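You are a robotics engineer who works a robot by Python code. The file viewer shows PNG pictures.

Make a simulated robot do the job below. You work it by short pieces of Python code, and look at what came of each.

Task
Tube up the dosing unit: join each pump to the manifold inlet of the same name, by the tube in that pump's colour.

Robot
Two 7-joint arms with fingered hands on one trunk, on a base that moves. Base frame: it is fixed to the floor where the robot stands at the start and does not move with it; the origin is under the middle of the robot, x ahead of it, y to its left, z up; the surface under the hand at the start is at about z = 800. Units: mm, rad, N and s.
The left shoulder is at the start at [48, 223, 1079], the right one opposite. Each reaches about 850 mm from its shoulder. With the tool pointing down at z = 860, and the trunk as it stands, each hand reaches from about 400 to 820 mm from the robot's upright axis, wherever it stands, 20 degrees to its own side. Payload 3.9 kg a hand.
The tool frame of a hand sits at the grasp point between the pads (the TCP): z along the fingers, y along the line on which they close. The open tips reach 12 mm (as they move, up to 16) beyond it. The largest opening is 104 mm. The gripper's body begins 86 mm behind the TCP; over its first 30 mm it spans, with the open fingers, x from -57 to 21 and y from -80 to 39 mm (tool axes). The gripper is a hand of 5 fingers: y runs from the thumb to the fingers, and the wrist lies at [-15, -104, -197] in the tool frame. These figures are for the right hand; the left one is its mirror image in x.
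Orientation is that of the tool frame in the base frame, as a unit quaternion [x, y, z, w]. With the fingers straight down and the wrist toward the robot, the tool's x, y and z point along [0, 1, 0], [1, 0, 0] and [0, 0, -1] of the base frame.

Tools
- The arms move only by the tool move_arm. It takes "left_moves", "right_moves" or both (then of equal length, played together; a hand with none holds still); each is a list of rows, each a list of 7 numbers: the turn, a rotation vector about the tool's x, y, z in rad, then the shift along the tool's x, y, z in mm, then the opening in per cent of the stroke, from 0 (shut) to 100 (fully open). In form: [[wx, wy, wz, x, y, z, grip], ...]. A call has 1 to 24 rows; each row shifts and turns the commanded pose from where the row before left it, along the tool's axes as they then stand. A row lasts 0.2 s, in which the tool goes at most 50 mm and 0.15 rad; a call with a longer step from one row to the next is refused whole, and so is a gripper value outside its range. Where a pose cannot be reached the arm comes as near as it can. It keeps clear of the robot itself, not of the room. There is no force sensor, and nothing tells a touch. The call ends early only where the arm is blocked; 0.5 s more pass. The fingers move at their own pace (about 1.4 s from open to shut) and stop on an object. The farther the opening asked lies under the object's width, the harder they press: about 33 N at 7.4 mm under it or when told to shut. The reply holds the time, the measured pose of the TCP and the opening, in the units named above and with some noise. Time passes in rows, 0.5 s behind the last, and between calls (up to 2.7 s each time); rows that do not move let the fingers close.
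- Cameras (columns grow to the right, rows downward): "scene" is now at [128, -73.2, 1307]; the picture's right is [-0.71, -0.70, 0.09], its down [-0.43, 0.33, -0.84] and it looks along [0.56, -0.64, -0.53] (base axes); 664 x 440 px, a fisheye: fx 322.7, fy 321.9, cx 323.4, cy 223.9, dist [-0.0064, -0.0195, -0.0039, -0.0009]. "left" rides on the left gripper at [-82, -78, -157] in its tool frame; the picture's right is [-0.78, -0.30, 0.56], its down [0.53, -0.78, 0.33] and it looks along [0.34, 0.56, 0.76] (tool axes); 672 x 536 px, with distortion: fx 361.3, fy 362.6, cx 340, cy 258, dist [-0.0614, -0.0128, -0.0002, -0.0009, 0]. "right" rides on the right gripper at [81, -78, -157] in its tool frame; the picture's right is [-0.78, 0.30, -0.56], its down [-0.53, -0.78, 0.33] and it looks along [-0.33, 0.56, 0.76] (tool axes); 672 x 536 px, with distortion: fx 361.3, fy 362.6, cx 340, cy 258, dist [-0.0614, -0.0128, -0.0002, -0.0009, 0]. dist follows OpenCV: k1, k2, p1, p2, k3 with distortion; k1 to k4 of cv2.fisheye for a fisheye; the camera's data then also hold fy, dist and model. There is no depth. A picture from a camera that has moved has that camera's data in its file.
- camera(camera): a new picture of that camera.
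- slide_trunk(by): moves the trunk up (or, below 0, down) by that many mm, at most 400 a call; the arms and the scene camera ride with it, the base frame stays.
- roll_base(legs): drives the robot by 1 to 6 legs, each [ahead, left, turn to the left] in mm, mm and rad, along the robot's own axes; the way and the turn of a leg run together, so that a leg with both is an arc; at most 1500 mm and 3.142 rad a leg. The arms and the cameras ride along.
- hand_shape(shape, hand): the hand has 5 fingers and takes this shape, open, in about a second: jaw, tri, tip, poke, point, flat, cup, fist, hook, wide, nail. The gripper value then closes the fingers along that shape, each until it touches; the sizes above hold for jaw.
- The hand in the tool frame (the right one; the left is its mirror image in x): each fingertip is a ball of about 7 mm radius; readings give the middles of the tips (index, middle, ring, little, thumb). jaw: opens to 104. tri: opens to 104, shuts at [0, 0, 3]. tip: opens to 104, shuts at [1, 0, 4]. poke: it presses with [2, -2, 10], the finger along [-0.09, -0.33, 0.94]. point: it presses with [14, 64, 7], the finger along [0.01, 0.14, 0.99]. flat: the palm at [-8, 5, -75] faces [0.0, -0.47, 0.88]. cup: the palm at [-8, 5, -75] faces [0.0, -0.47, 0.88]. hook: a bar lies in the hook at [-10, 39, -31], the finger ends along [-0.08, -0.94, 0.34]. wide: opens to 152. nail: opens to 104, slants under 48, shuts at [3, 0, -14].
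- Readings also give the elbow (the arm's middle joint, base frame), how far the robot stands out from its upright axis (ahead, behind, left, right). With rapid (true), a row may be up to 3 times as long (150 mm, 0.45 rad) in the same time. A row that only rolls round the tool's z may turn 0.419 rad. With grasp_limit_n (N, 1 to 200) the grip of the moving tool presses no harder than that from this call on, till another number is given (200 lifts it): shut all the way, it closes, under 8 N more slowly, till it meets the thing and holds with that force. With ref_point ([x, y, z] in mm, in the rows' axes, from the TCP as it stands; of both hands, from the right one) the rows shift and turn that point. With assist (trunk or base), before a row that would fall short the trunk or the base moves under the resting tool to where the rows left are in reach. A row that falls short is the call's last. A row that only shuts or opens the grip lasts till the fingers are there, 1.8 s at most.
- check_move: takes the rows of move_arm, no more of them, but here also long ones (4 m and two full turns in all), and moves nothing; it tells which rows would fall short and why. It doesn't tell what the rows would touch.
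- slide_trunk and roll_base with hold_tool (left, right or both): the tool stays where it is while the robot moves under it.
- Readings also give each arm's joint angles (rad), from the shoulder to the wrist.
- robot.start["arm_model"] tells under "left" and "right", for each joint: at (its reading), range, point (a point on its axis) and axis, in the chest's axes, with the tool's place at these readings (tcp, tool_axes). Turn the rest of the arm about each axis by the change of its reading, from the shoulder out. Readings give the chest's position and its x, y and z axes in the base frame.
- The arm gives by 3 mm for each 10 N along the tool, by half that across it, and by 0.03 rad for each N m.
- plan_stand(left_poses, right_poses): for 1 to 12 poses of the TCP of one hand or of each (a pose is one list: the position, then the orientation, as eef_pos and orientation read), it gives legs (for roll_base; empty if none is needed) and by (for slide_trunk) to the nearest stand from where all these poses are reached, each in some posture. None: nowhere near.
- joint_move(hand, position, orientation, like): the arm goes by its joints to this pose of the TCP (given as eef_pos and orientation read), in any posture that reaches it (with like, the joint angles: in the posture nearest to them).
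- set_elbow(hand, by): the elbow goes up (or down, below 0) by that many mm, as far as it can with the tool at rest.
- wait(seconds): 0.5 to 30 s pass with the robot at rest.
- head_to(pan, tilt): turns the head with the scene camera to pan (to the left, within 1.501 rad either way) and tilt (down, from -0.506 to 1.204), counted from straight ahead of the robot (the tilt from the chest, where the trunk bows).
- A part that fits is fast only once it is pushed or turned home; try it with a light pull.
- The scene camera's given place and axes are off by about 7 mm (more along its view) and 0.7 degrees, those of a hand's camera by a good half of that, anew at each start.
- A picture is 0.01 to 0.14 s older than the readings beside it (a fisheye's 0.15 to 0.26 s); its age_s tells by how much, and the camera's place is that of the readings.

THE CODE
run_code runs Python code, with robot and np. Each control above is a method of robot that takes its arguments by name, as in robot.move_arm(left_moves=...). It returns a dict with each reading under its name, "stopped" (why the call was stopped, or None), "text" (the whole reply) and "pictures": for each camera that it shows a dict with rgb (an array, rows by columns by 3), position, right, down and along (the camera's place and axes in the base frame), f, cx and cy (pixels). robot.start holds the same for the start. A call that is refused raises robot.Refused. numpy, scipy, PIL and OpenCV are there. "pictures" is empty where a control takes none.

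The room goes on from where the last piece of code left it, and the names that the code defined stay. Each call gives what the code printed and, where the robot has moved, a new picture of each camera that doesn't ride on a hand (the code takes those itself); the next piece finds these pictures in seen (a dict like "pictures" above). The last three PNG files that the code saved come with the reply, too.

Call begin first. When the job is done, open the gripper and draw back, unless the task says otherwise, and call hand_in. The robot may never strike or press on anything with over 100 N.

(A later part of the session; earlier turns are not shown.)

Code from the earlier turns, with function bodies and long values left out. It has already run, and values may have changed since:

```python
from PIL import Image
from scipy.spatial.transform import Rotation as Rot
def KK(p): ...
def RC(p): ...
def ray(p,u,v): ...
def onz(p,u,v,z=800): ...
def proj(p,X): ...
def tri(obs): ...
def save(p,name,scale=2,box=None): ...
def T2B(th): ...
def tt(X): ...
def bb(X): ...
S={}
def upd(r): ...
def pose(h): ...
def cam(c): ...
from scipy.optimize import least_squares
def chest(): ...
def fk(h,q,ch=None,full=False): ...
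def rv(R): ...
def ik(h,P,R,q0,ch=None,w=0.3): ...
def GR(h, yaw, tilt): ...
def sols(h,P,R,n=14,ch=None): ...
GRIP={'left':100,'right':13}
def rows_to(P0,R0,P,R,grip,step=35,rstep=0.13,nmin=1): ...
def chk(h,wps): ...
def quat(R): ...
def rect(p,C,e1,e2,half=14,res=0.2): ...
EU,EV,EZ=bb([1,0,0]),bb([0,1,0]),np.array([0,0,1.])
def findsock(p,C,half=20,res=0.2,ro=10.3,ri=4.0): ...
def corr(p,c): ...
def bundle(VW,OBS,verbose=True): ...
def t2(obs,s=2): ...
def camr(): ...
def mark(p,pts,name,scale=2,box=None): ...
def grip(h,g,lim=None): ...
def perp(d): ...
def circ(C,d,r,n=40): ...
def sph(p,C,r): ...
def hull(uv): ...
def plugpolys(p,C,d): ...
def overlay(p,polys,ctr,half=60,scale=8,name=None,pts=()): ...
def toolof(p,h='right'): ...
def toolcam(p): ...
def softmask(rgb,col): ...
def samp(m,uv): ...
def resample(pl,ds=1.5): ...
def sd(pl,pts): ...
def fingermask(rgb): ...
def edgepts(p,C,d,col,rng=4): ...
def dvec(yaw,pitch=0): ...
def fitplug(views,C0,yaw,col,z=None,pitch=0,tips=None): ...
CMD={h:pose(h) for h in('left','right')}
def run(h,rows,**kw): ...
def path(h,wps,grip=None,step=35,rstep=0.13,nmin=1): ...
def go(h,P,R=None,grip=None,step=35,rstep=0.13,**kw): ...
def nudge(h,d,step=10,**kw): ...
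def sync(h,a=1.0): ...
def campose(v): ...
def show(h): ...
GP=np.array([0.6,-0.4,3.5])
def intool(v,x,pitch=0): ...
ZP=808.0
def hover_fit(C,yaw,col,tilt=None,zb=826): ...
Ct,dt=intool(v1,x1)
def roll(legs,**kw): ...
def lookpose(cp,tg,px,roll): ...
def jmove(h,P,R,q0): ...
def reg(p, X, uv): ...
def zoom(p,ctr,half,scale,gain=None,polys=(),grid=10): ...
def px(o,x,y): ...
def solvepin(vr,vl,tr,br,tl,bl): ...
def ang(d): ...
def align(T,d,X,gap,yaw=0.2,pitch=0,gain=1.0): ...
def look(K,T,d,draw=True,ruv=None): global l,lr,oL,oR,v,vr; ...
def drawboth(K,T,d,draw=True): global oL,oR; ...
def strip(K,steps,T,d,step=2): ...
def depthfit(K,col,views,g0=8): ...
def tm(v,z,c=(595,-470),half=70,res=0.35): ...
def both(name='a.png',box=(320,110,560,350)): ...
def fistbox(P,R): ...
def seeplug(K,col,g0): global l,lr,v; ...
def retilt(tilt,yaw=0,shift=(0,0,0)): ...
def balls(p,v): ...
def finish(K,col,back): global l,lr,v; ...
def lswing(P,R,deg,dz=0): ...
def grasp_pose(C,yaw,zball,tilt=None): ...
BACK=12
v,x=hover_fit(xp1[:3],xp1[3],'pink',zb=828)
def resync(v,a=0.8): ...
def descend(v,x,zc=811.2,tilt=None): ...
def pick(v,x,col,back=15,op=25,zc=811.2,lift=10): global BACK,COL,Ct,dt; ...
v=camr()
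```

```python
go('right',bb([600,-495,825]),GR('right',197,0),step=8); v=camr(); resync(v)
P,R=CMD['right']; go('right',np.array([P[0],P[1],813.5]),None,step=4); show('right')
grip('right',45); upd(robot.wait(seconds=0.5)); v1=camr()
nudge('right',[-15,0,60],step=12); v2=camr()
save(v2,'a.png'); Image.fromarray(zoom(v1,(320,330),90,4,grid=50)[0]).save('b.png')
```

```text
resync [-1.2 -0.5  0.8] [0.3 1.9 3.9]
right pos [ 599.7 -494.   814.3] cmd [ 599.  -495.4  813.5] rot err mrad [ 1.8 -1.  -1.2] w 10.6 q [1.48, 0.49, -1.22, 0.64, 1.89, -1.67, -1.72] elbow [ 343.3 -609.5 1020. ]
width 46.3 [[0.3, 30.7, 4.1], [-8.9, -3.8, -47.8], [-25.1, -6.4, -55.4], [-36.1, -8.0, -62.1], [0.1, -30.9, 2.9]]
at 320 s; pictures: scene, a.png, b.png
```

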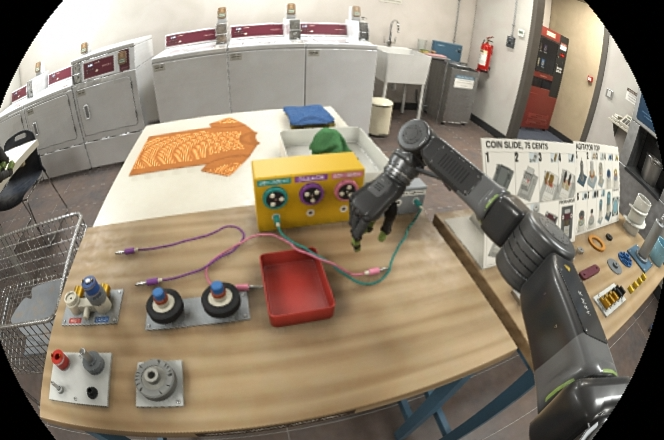

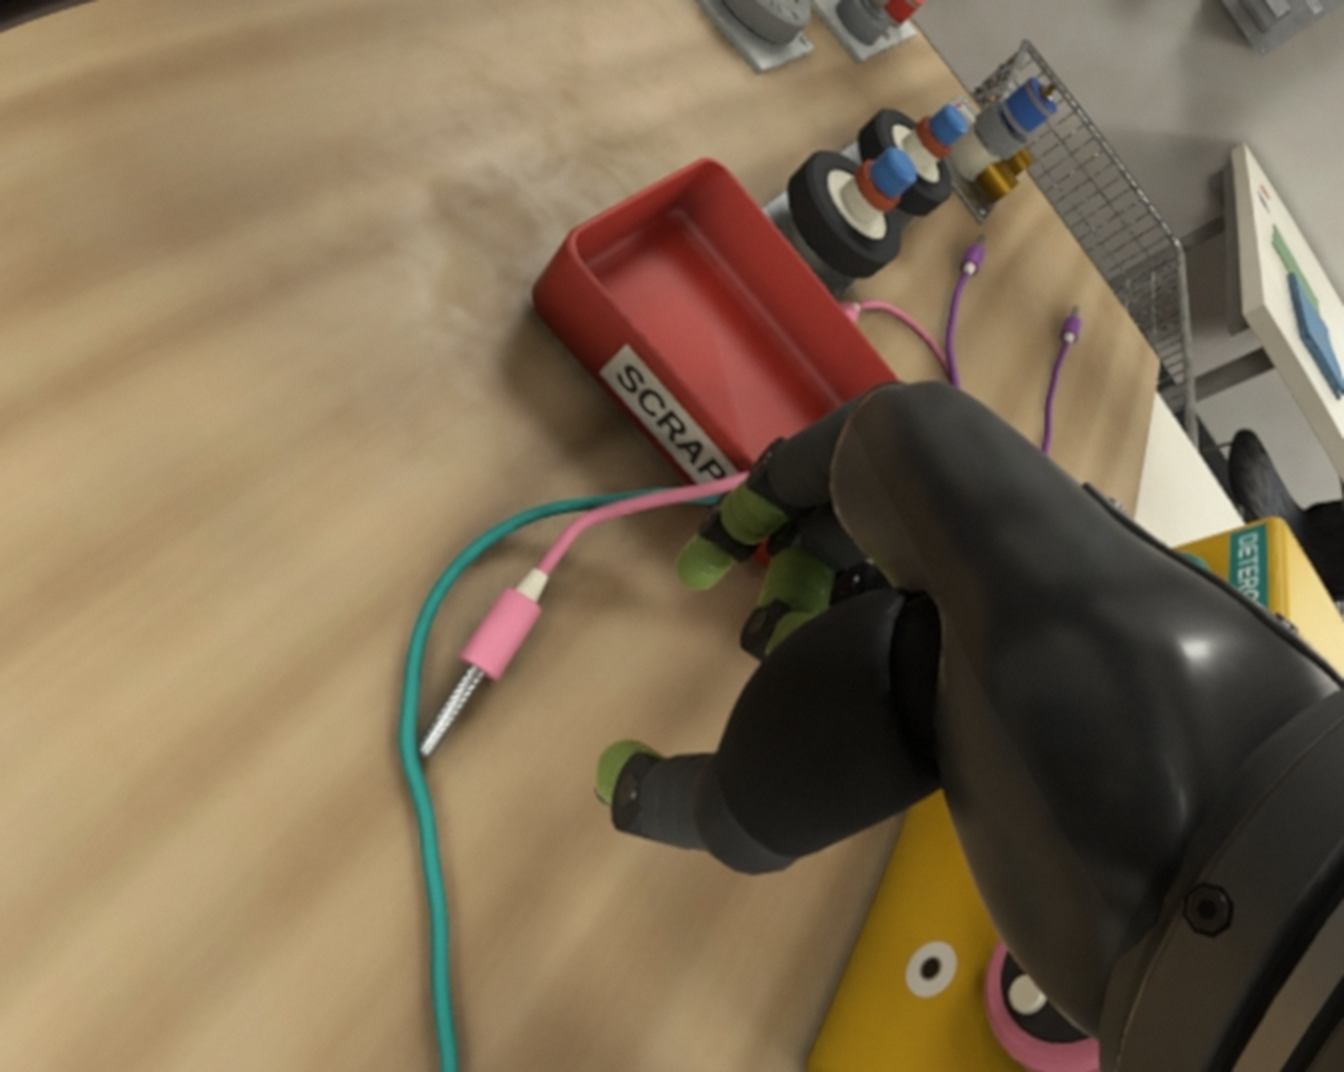

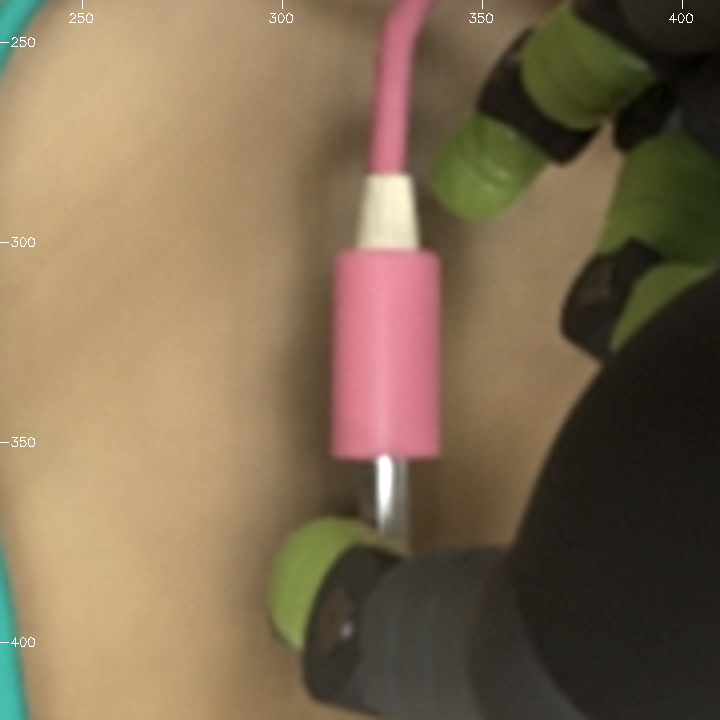

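```python
go('right',bb([560,-470,930]),GR('right',140,0),grip=27)
go('right',bb([560,-400,950]),GR('right',90,0))
roll([[0,150,0]])
go('right',bb([640,-215,930]),GR('right',88,0)); show('right')
va=camr(); save(va,'a.png')
go('right',bb([600,-290,930]),GR('right',95,0)); vb=camr(); save(vb,'b.png')
```

```text
base [ -1.4 -96.8   0. ] -0.372
right pos [ 640.1 -213.8  930.9] cmd [ 640. -215.  930.] rot err mrad [  2.8  -0.6 -13.4] w 26.8 q [1.7, 0.5, -1.41, 1.46, 1.02, -1.36, 0.99] elbow [ 344.7 -459.1 1087. ]
at 328 s; pictures: scene, a.png, b.png
```

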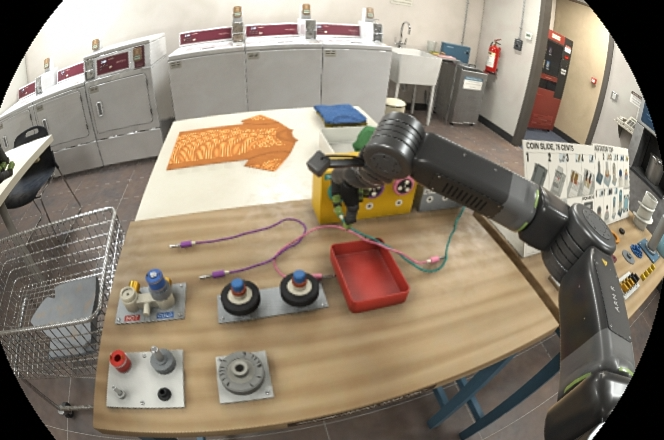

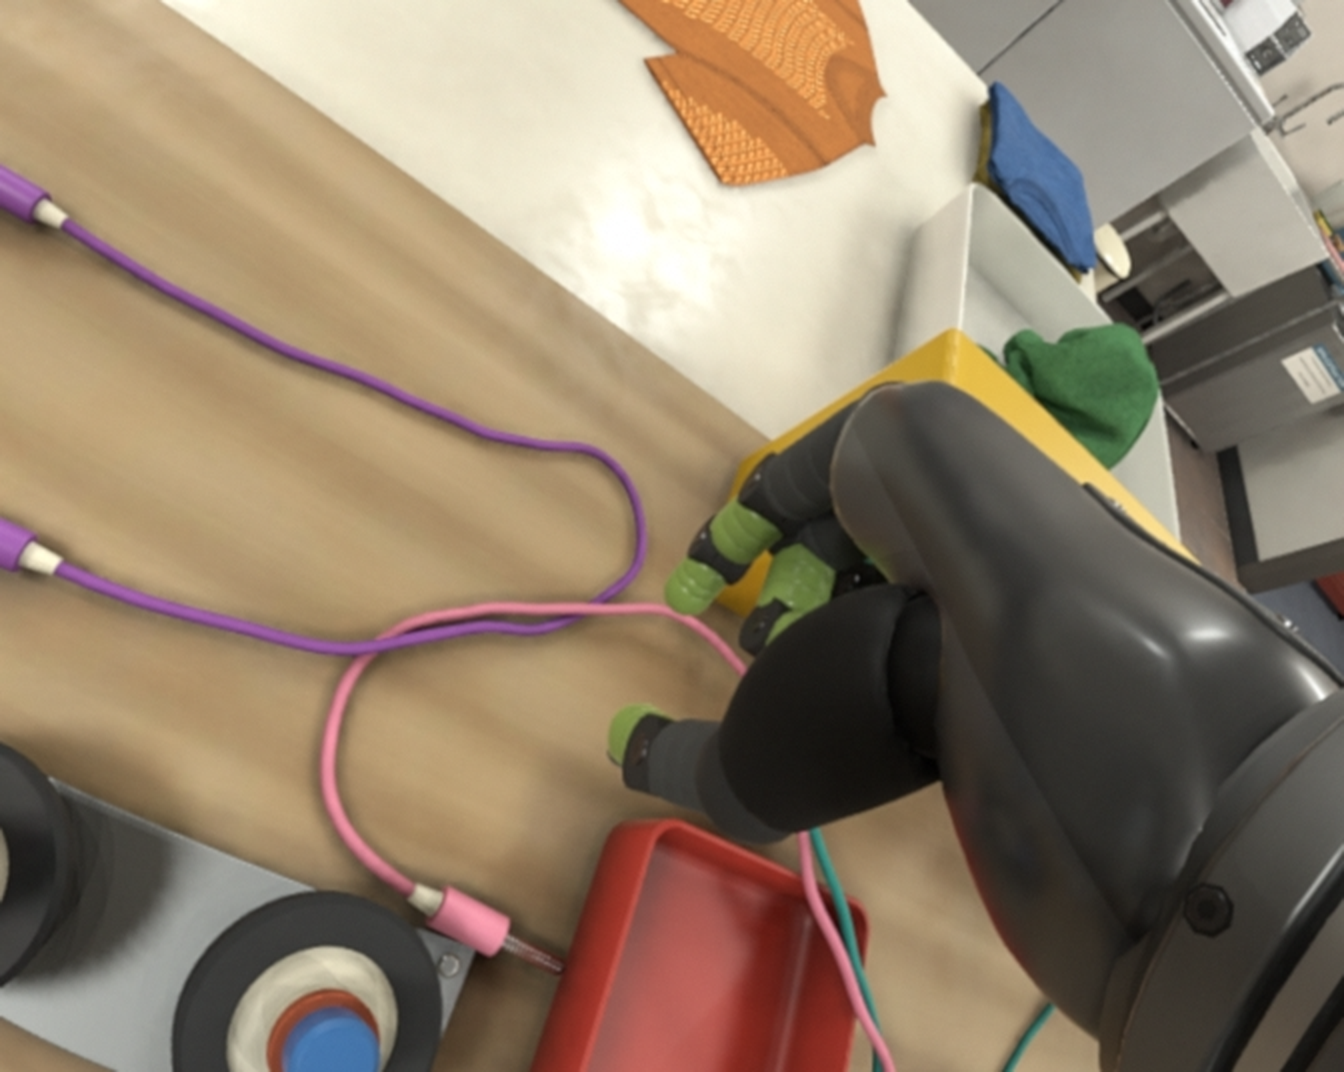

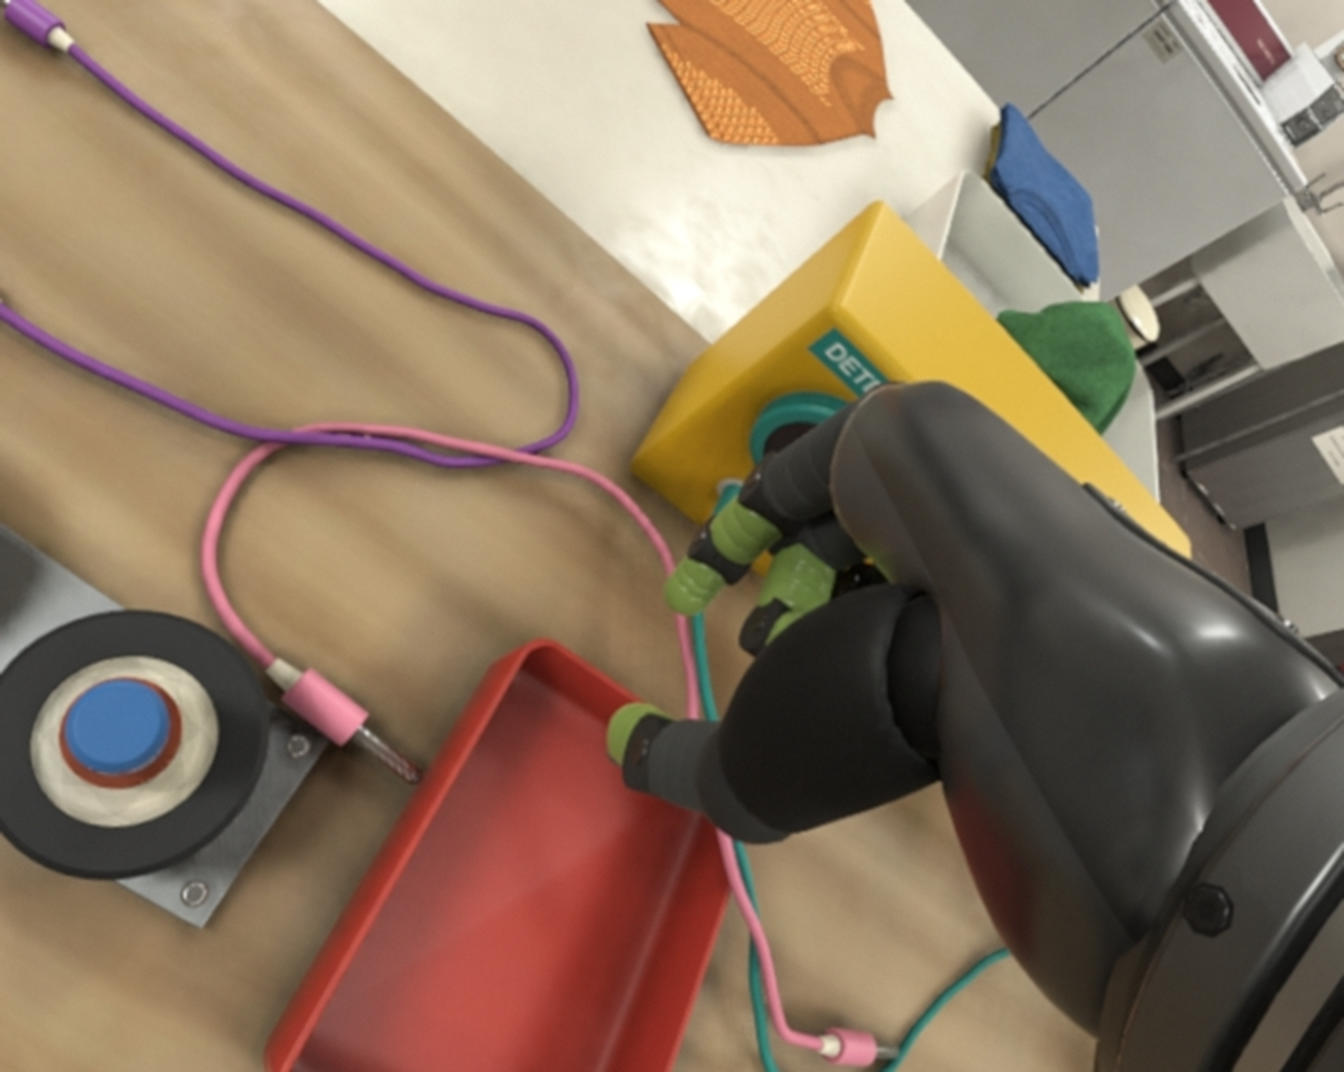

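```python
def tm(v,z,col,c,half=70,res=0.35):
    im=rect(v,bb((c[0],c[1],z)),-EV,-EU,half,res)[0]; return np.clip((softmask(im,col)-0.03)*1500,0,255).astype(np.uint8)
go('right',bb([660,-330,960]),GR('right',75,0)); vc=camr(); save(vc,'a.png')
Image.fromarray(np.hstack([np.stack([tm(q,z,'pink',(690,-250)) for q in(va,vb,vc)],-1) for z in(810,820,830,840)])).save('b.png')
Image.fromarray(rect(vb,bb((600,-290,841)),-EV,-EU,160,0.4)[0]).save('c.png')
```

```text
at 329 s; pictures: scene, a.png, b.png, c.png
```

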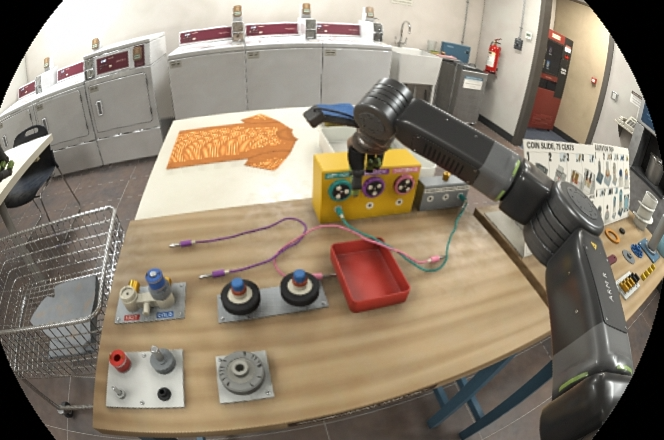

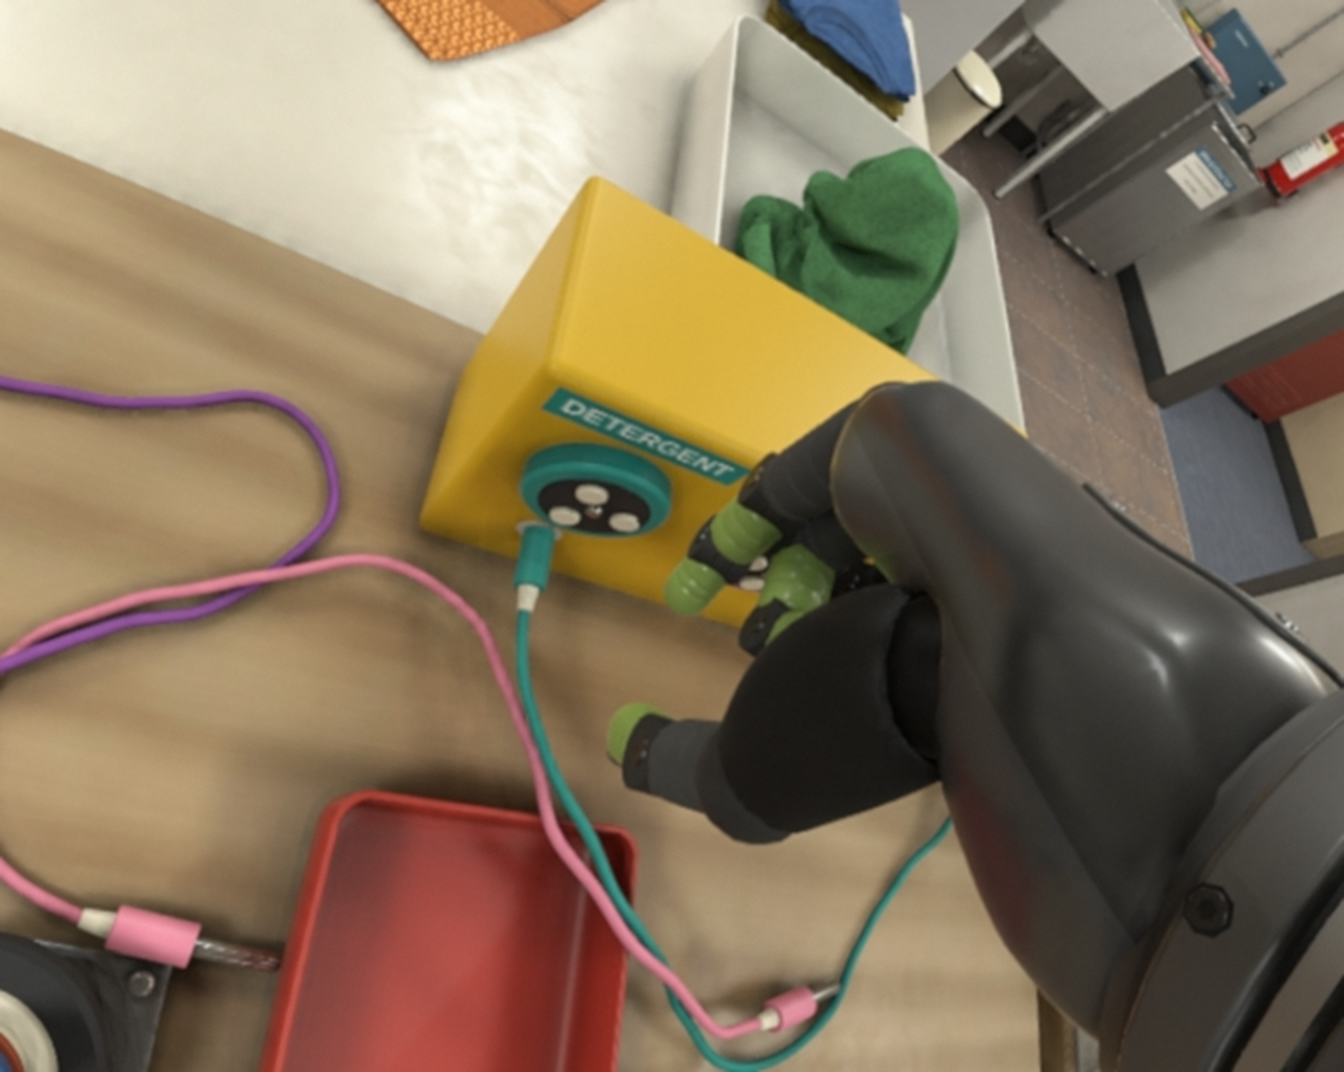

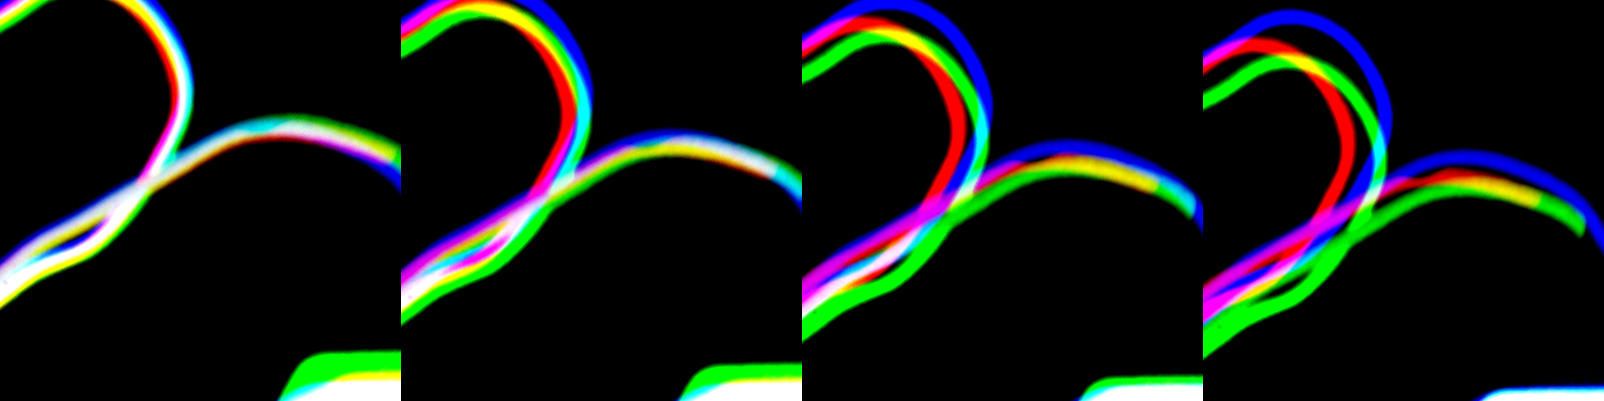

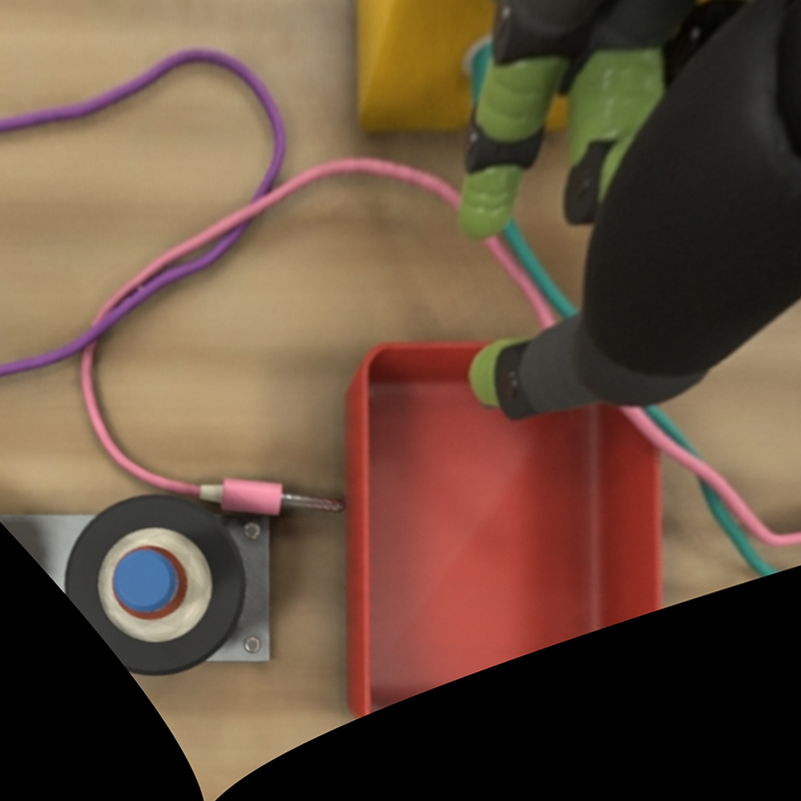

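```python
print([tt(onz(vc,u/2,v_/2,ZP)) for u,v_ in[(812,1000),(838,988),(762,1020)]])
cp,cR=chest(); vb0=tt([*S['robot x, y, heading'][:2],0])[1]
for vbase in (-250,-100,0):
    ch=(cp+bb([0,vbase-vb0,0]),cR)
    for tilt in (15,30):
        o=sols('right',bb([528,-478,812]),GR('right',-80,tilt),n=24,ch=ch)
        print(vbase,tilt,len(o))
        for mg,q,e in o[:4]: print('   %.2f'%mg,np.round(q,2).tolist(),e)
```

```text
[array([ 556.5, -521.2,  808. ]), array([ 561.8, -539. ,  808. ]), array([ 548.2, -489.7,  808. ])]
-250 15 4
   0.14 [1.82, 0.24, -2.19, 0.93, -1.06, 1.87, 0.47] [ 370.2 -531.1 1105.2]
   0.03 [1.72, 0.29, -1.94, 0.93, 1.88, -1.98, -2.62] [ 368.2 -545.4 1077.8]
   0.03 [1.72, 0.29, -1.94, 0.93, -1.26, 1.98, 0.52] [ 368.2 -545.4 1077.8]
   0.03 [1.72, 0.29, -1.94, 0.93, 1.88, -1.98, -2.62] [ 368.2 -545.4 1077.8]
-250 30 4
   0.03 [1.76, 0.16, -2.14, 0.91, 1.89, -1.98, -2.49] [ 375.2 -505.2 1084.8]
   0.03 [1.76, 0.16, -2.14, 0.91, -1.25, 1.98, 0.65] [ 375.2 -505.2 1084.8]
   0.03 [1.76, 0.16, -2.14, 0.91, 1.89, -1.98, -2.49] [ 375.2 -505.2 1084.8]
   0.03 [1.76, 0.16, -2.14, 0.91, 1.89, -1.98, -2.49] [ 375.2 -505.2 1084.8]
-100 15 16
   0.17 [1.83, -0.23, 2.22, 0.93, 0.48, 1.56, -0.52] [ 370.7 -260.8 1107.7]
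   0.11 [1.43, -0.3, 1.26, 0.93, 1.28, 1.88, -0.79] [ 357.9 -242.3  998.7]
   0.05 [1.37, -0.27, 1.1, 0.93, 1.42, 1.96, -0.81] [ 354.3 -249.6  980.5]
   0.04 [1.36, -0.26, 1.07, 0.93, 1.44, 1.97, -0.81] [ 353.7 -251.3  977.3]
-100 30 16
   0.06 [1.25, -0.34, 0.93, 1.0, 1.39, 1.9, -0.66] [ 336.  -226.1  949.6]
   0.06 [1.26, -0.35, 0.96, 1.0, 1.37, 1.88, -0.66] [ 336.7 -224.1  952.6]
   0.05 [1.78, -0.35, 2.15, 1.0, 0.42, 1.47, -0.33] [ 362.1 -221.4 1090.1]
   0.03 [1.19, -0.29, 0.77, 1.0, -1.61, -1.98, 2.47] [ 332.3 -239.7  933.3]
0 15 11
   0.39 [1.75, -0.01, 2.1, 0.73, 0.51, 1.58, -0.64] [ 376.8 -234.4 1082.9]
   0.18 [1.46, -0.04, 1.28, 0.73, 1.3, 1.83, -0.83] [ 368.7 -225.2 1004.8]
   0.13 [1.42, -0.03, 1.15, 0.73, 1.42, 1.88, -0.84] [ 365.8 -229.5  993.6]
   0.13 [1.42, -0.03, 1.15, 0.73, 1.42, 1.88, -0.84] [ 365.7 -229.6  993.3]
0 30 17
   0.25 [1.32, -0.15, 1.08, 0.88, 1.33, 1.76, -0.72] [ 355.4 -188.1  965.3]
   0.25 [1.72, -0.15, 2.06, 0.88, 0.43, 1.42, -0.45] [ 375.6 -187.3 1074.5]
   0.23 [1.36, -0.17, 1.18, 0.88, 1.24, 1.71, -0.71] [ 358.7 -182.7  976.4]
   0.22 [1.3, -0.14, 1.01, 0.88, 1.4, 1.79, -0.73] [ 353.1 -192.4  958.2]
at 329 s; pictures: none, as the robot has not moved
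```

```python
go('right',bb([560,-400,930]),GR('right',100,0))
roll([[0,-110,0]])
go('right',bb([545,-530,880]),GR('right',103,0)); v=camr(); resync(v)
Image.fromarray(rect(v,bb((545,-510,ZP)),-EV,-EU,80,0.2)[0]).save('b.png')
```

```text
base [   4.6 -205.3    0. ] -0.372
resync [-5.2 -2.2  0.7] [ 5.9  1.4 -8.1]
at 334 s; pictures: scene, b.png
```

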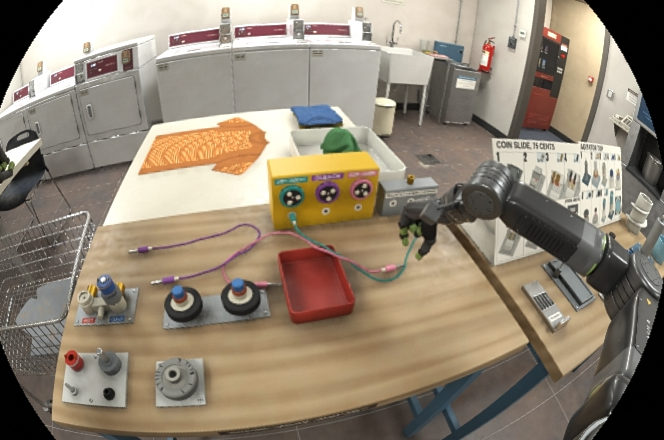

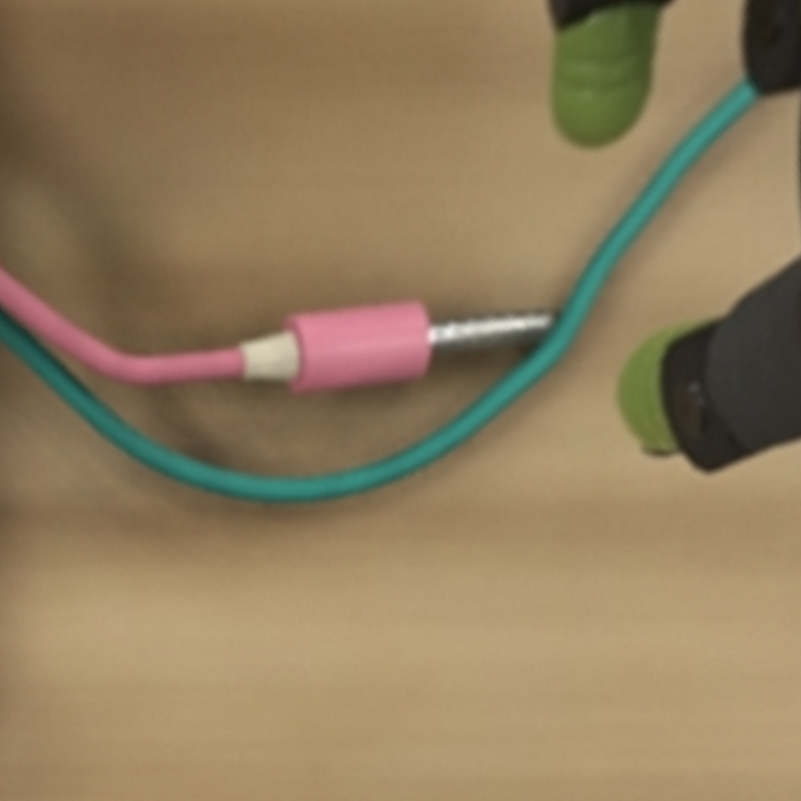

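```python
def fitplug5(views,x0,col,grow=0.0):
    x=np.array(x0,float)
    for rng in (8,5,3,3):
        E=[edgepts(p,bb(x[:3]),dvec(x[3],x[4]),col,rng) for p in views]
        def f(y): return np.concatenate([sd(plugpolys(p,bb(y[:3]),dvec(y[3],y[4]))[0],e)-grow for p,e in zip(views,E) if len(e)])
        s=least_squares(lambda dx:f(x+dx-1),np.ones(5),loss='soft_l1',f_scale=0.4,diff_step=0.03); x=x+s.x-1
    print('fit5',x,'n',[len(e) for e in E],'rms %.2f mean %.2f'%(np.sqrt(np.mean(s.fun**2)),np.mean(s.fun))); return x
va=v
go('right',bb([610,-470,880]),GR('right',40,10)); vb=camr()
go('right',bb([560,-540,880]),GR('right',150,0)); vc=camr()
x5=fitplug5([va,vb,vc],[557,-516,808,-83.5,0],'pink',0.5)
Image.fromarray(np.hstack([zoom(p,proj(p,bb(x5[:3]))[0],55,5,polys=plugpolys(p,bb(x5[:3]),dvec(x5[3],x5[4])),grid=50)[0] for p in(va,vb,vc)])).save('a.png')
```

```text
fit5 [ 553.8 -513.   815.7  -90.4   14.7] n [60, 0, 58] rms 0.55 mean -0.10
at 340 s; pictures: scene, a.png
```

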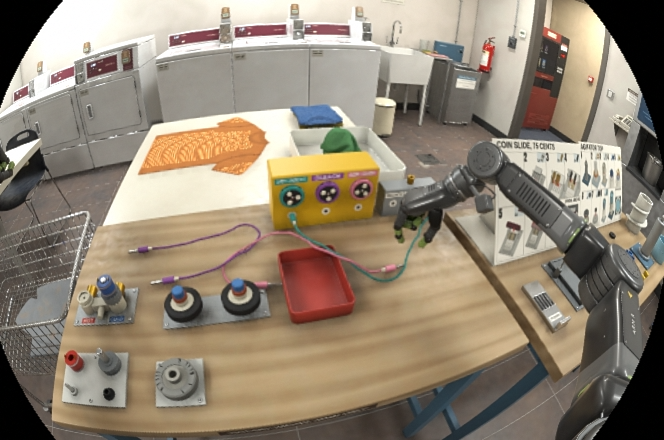

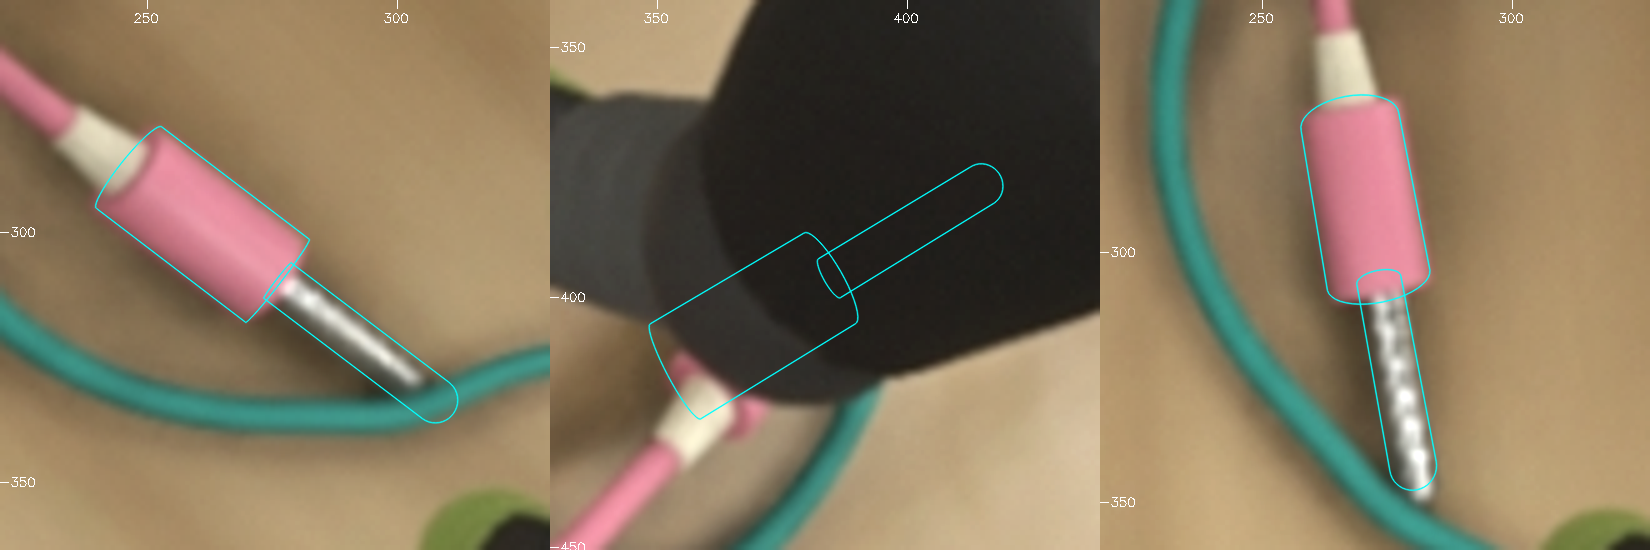

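```python
Tt,e=tri([(va,302.3,328.6),(vc,281.3,347.3)]); print(tt(Tt),e)
Sl,e=tri([(va,233.5,277.8),(vc,264.8,255.8),(vb,353.2,431.2)]); print(tt(Sl),e)
dd=(Tt-Sl); print(np.linalg.norm(dd)); dd/=np.linalg.norm(dd); print(ang(dd))
x5=fitplug5([va,vc],[*tt(Tt-27*dd),*ang(dd)],'pink',0.5)
```

```text
[ 563.4 -539.7  802.8] [0.10620092349870897, 0.10620092349854285]
[ 547.8 -478.2  819.4] [0.6510786329738779, 0.7608112005738424, 0.40889136122668535]
65.60699471591589
(np.float64(-75.77850043369479), np.float64(-14.643246199289116))
fit5 [ 557.1 -512.3  808.3  -74.3  -18.8] n [59, 58] rms 0.51 mean -0.07
at 340 s; pictures: none, as the robot has not moved
```

```python
G=Tt-(27+13)*dd+[0,0,0.5]; print(tt(G))
Rg=GR('right',104,15)
go('right',G-Rg@GP+[0,0,45],Rg,grip=24); resync(camr())
go('right',G-Rg@GP+[0,0,14],Rg,step=10); v=camr(); resync(v,0.6)
go('right',G-Rg@GP,Rg,step=4); v0=camr(); show('right')
def closeon(lim=7):
    grip('right',0,lim)
    for i in range(4):
        upd(robot.wait(seconds=0.5))
        if S['right_grip_width']<12 and i>0: break
    print(S['right_grip_width'],S['right_fingertips'])
closeon(7); v1=camr()
nudge('right',[0,0,15],step=4); v2=camr(); print(S['right_fingertips'],S['right_grip_width'])
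Image.fromarray(np.hstack([zoom(v,(315,330),70,4,grid=50)[0] for v in (v0,v1,v2)])).save('a.png')
```

```text
[ 553.9 -502.2  813.4]
resync [-1.5  0.2 -0.6] [ 1.4  4.8 -2.9]
resync [ 0.3  0.1 -0.4] [ 2.6  3.8 -5.9]
right pos [ 555.5 -504.2  817.1] cmd [ 554.6 -503.5  816.7] rot err mrad [-3.6 -0.1  0.9] w 24.5 q [1.41, 1.14, -1.42, 1.65, 1.5, -0.78, 0.32] elbow [ 195.3 -721.2 1038.8]
width 10.9 [[1.2, 11.9, 3.7], [-9.0, -3.6, -52.1], [-24.0, -7.6, -59.5], [-35.6, -8.5, -65.8], [0.0, -12.3, 2.9]]
10.9 [[1.2, 11.9, 3.7], [-8.2, -2.1, -57.6], [-25.2, -5.5, -65.0], [-36.6, -6.0, -69.9], [0.0, -12.3, 2.9]]
[[1.2, 11.9, 3.7], [-7.7, -2.3, -59.7], [-25.2, -5.5, -65.0], [-37.3, -6.0, -71.1], [-0.1, -11.1, 3.0]] 10.9
at 348 s; pictures: scene, a.png
```

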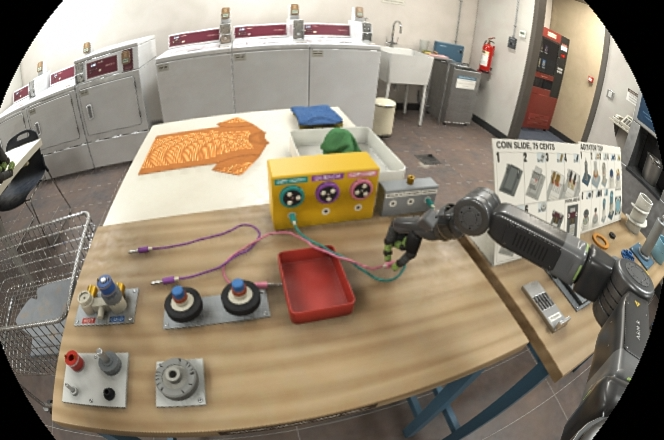

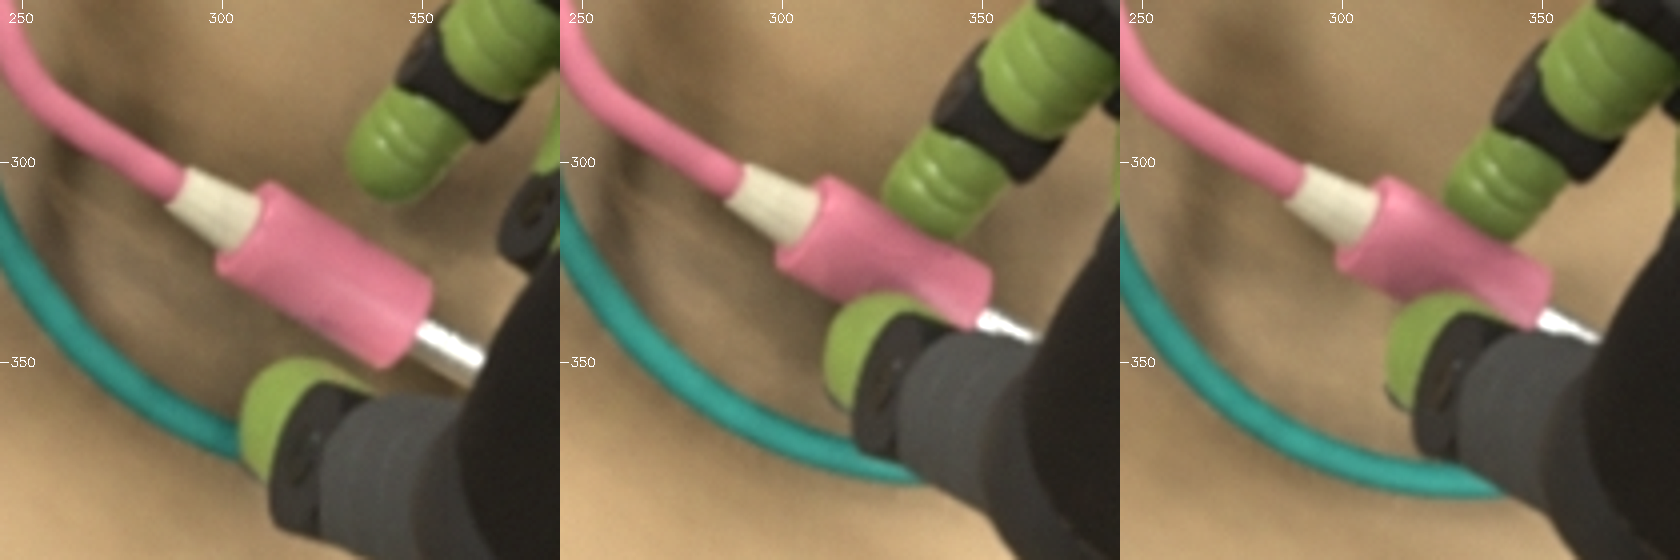

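```python
wp=[(bb([560,-460,930]),GR('right',115,-10)),(bb([580,-400,1050]),GR('right',135,-30)),(bb([600,-340,1200]),GR('right',150,-50)),(bb([620,-300,1330]),GR('right',160,-60)),(bb([620,-300,1450]),GR('right',165,-70)),(bb([620,-540,1450]),GR('right',165,-70))]
q=np.array(S['right_joint angles'])
for P,R in wp:
    q,e=ik('right',P,R,q); print(np.round(q,2).tolist(),'%.1f'%e,tt(fk('right',q,None,True)[2][3]),tt(fk('right',q,None,True)[2][5]))
chk('right',wp)
```

```text
[1.7, 1.0, -1.42, 1.84, 1.21, -1.17, 0.4] 0.0 [ 241.7 -695.4 1084.3] [ 457.1 -486.4 1126.9]
[1.93, 0.81, -1.4, 1.8, 1.22, -1.3, 0.07] 0.0 [ 282.6 -652.8 1139.2] [ 445.5 -413.2 1228.4]
[2.15, 0.61, -1.35, 1.63, 1.22, -1.3, -0.27] 0.0 [ 299.5 -601.3 1205.2] [ 425.2 -359.7 1338.3]
[2.28, 0.41, -1.26, 1.26, 1.32, -1.24, -0.65] 0.0 [ 302.4 -544.  1255.3] [ 430.7 -342.3 1441.6]
[2.43, 0.26, -1.18, 0.87, 1.39, -1.21, -1.01] 0.0 [ 283.3 -496.4 1300.6] [ 418.8 -354.2 1531.5]
[2.42, 0.57, -1.06, 0.7, 1.54, -1.33, -1.51] 0.0 [ 257.  -593.1 1275.2] [ 418.8 -594.2 1531.5]
10 rows: every row is in reach
right fingertips at the last pose, as now bent (base frame): [[391.0, -719.0, 1448.0], [338.0, -697.0, 1478.0], [336.0, -699.0, 1496.0], [334.0, -699.0, 1510.0], [377.0, -737.0, 1450.0]]
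at 348 s; pictures: scene
```

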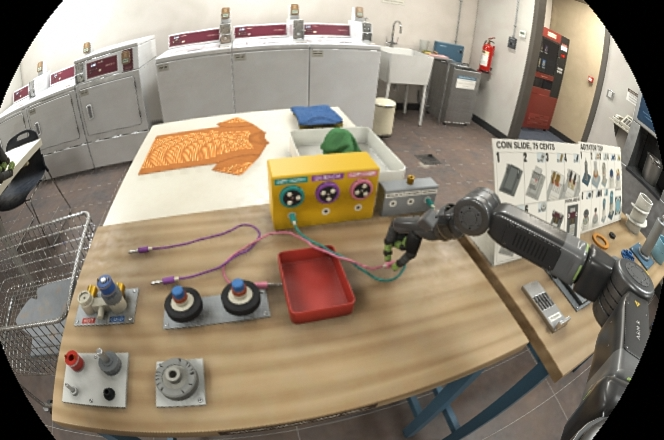

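```python
def scn(box=(120,40,480,340),sc=2.4):
    s=cam('scene'); im=Image.fromarray(s['rgb']).crop(box); return np.array(im.resize((int(im.width*sc),int(im.height*sc)),Image.BICUBIC))
ims=[]
for P,R in wp[:3]:
    go('right',P,R,step=15,rstep=0.08); ims.append(scn(sc=1.8)); print(S['right_grip_width'])
Image.fromarray(np.hstack(ims)).save('a.png'); save(camr(),'b.png')
```

```text
10.9
10.9
10.4
at 356 s; pictures: scene, a.png, b.png
```

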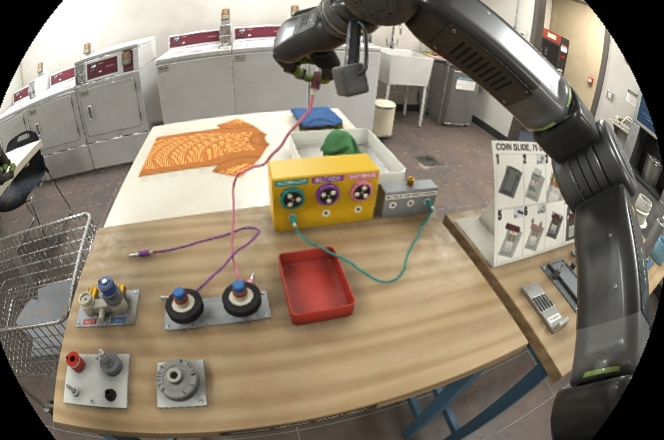

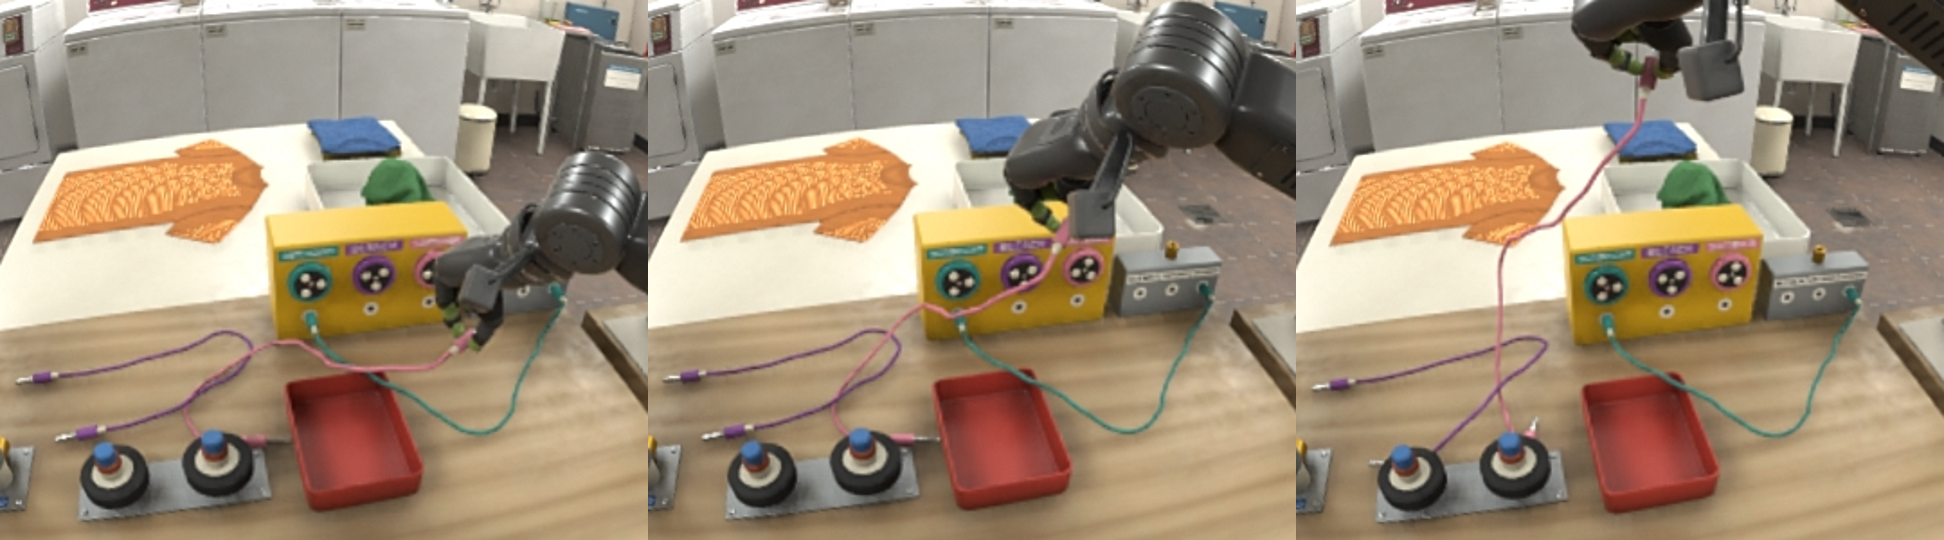

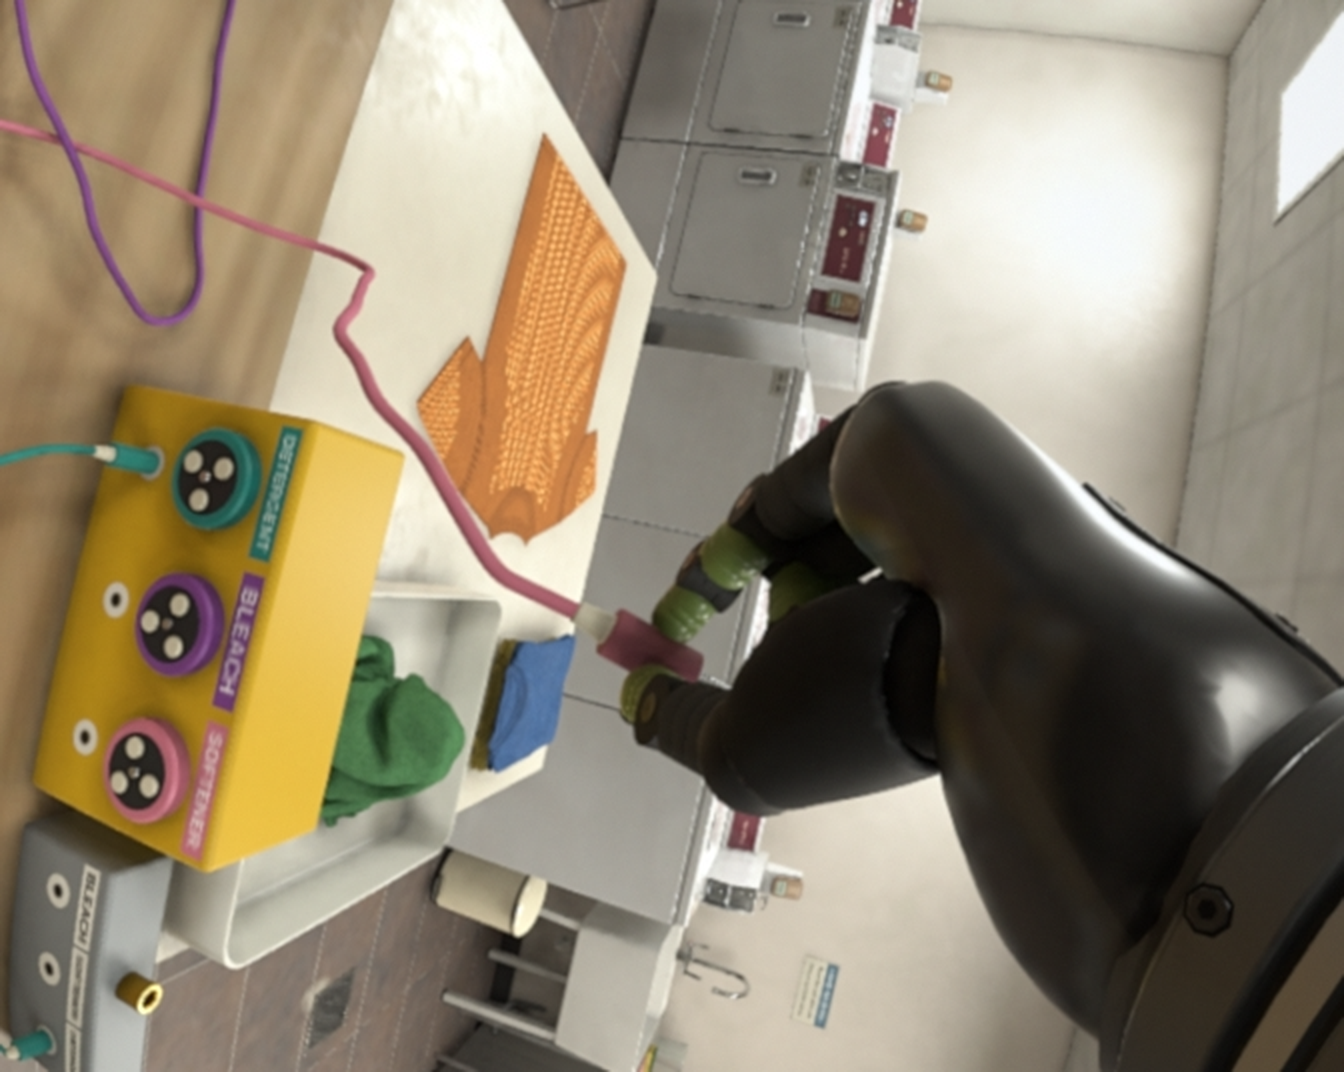

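```python
ims=[]
for P,R in [(bb([660,-300,1280]),GR('right',155,-58)),(bb([660,-280,1350]),GR('right',160,-65)),(bb([650,-280,1420]),GR('right',160,-70))]:
    go('right',P,R,step=12,rstep=0.08); ims.append(scn(box=(130,130,370,330),sc=2.7)); print(S['right_grip_width'])
show('right'); Image.fromarray(np.hstack(ims)).save('a.png'); save(camr(),'b.png')
```

```text
11.4
10.0
10.0
right pos [ 649.7 -277.4 1421.5] cmd [ 650. -280. 1420.] rot err mrad [ 0.8 -2.3  1.9] w 10.0 q [2.4, 0.19, -1.23, 0.84, 1.28, -1.16, -0.91] elbow [ 294.6 -475.1 1289.9]
at 365 s; pictures: scene, a.png, b.png
```

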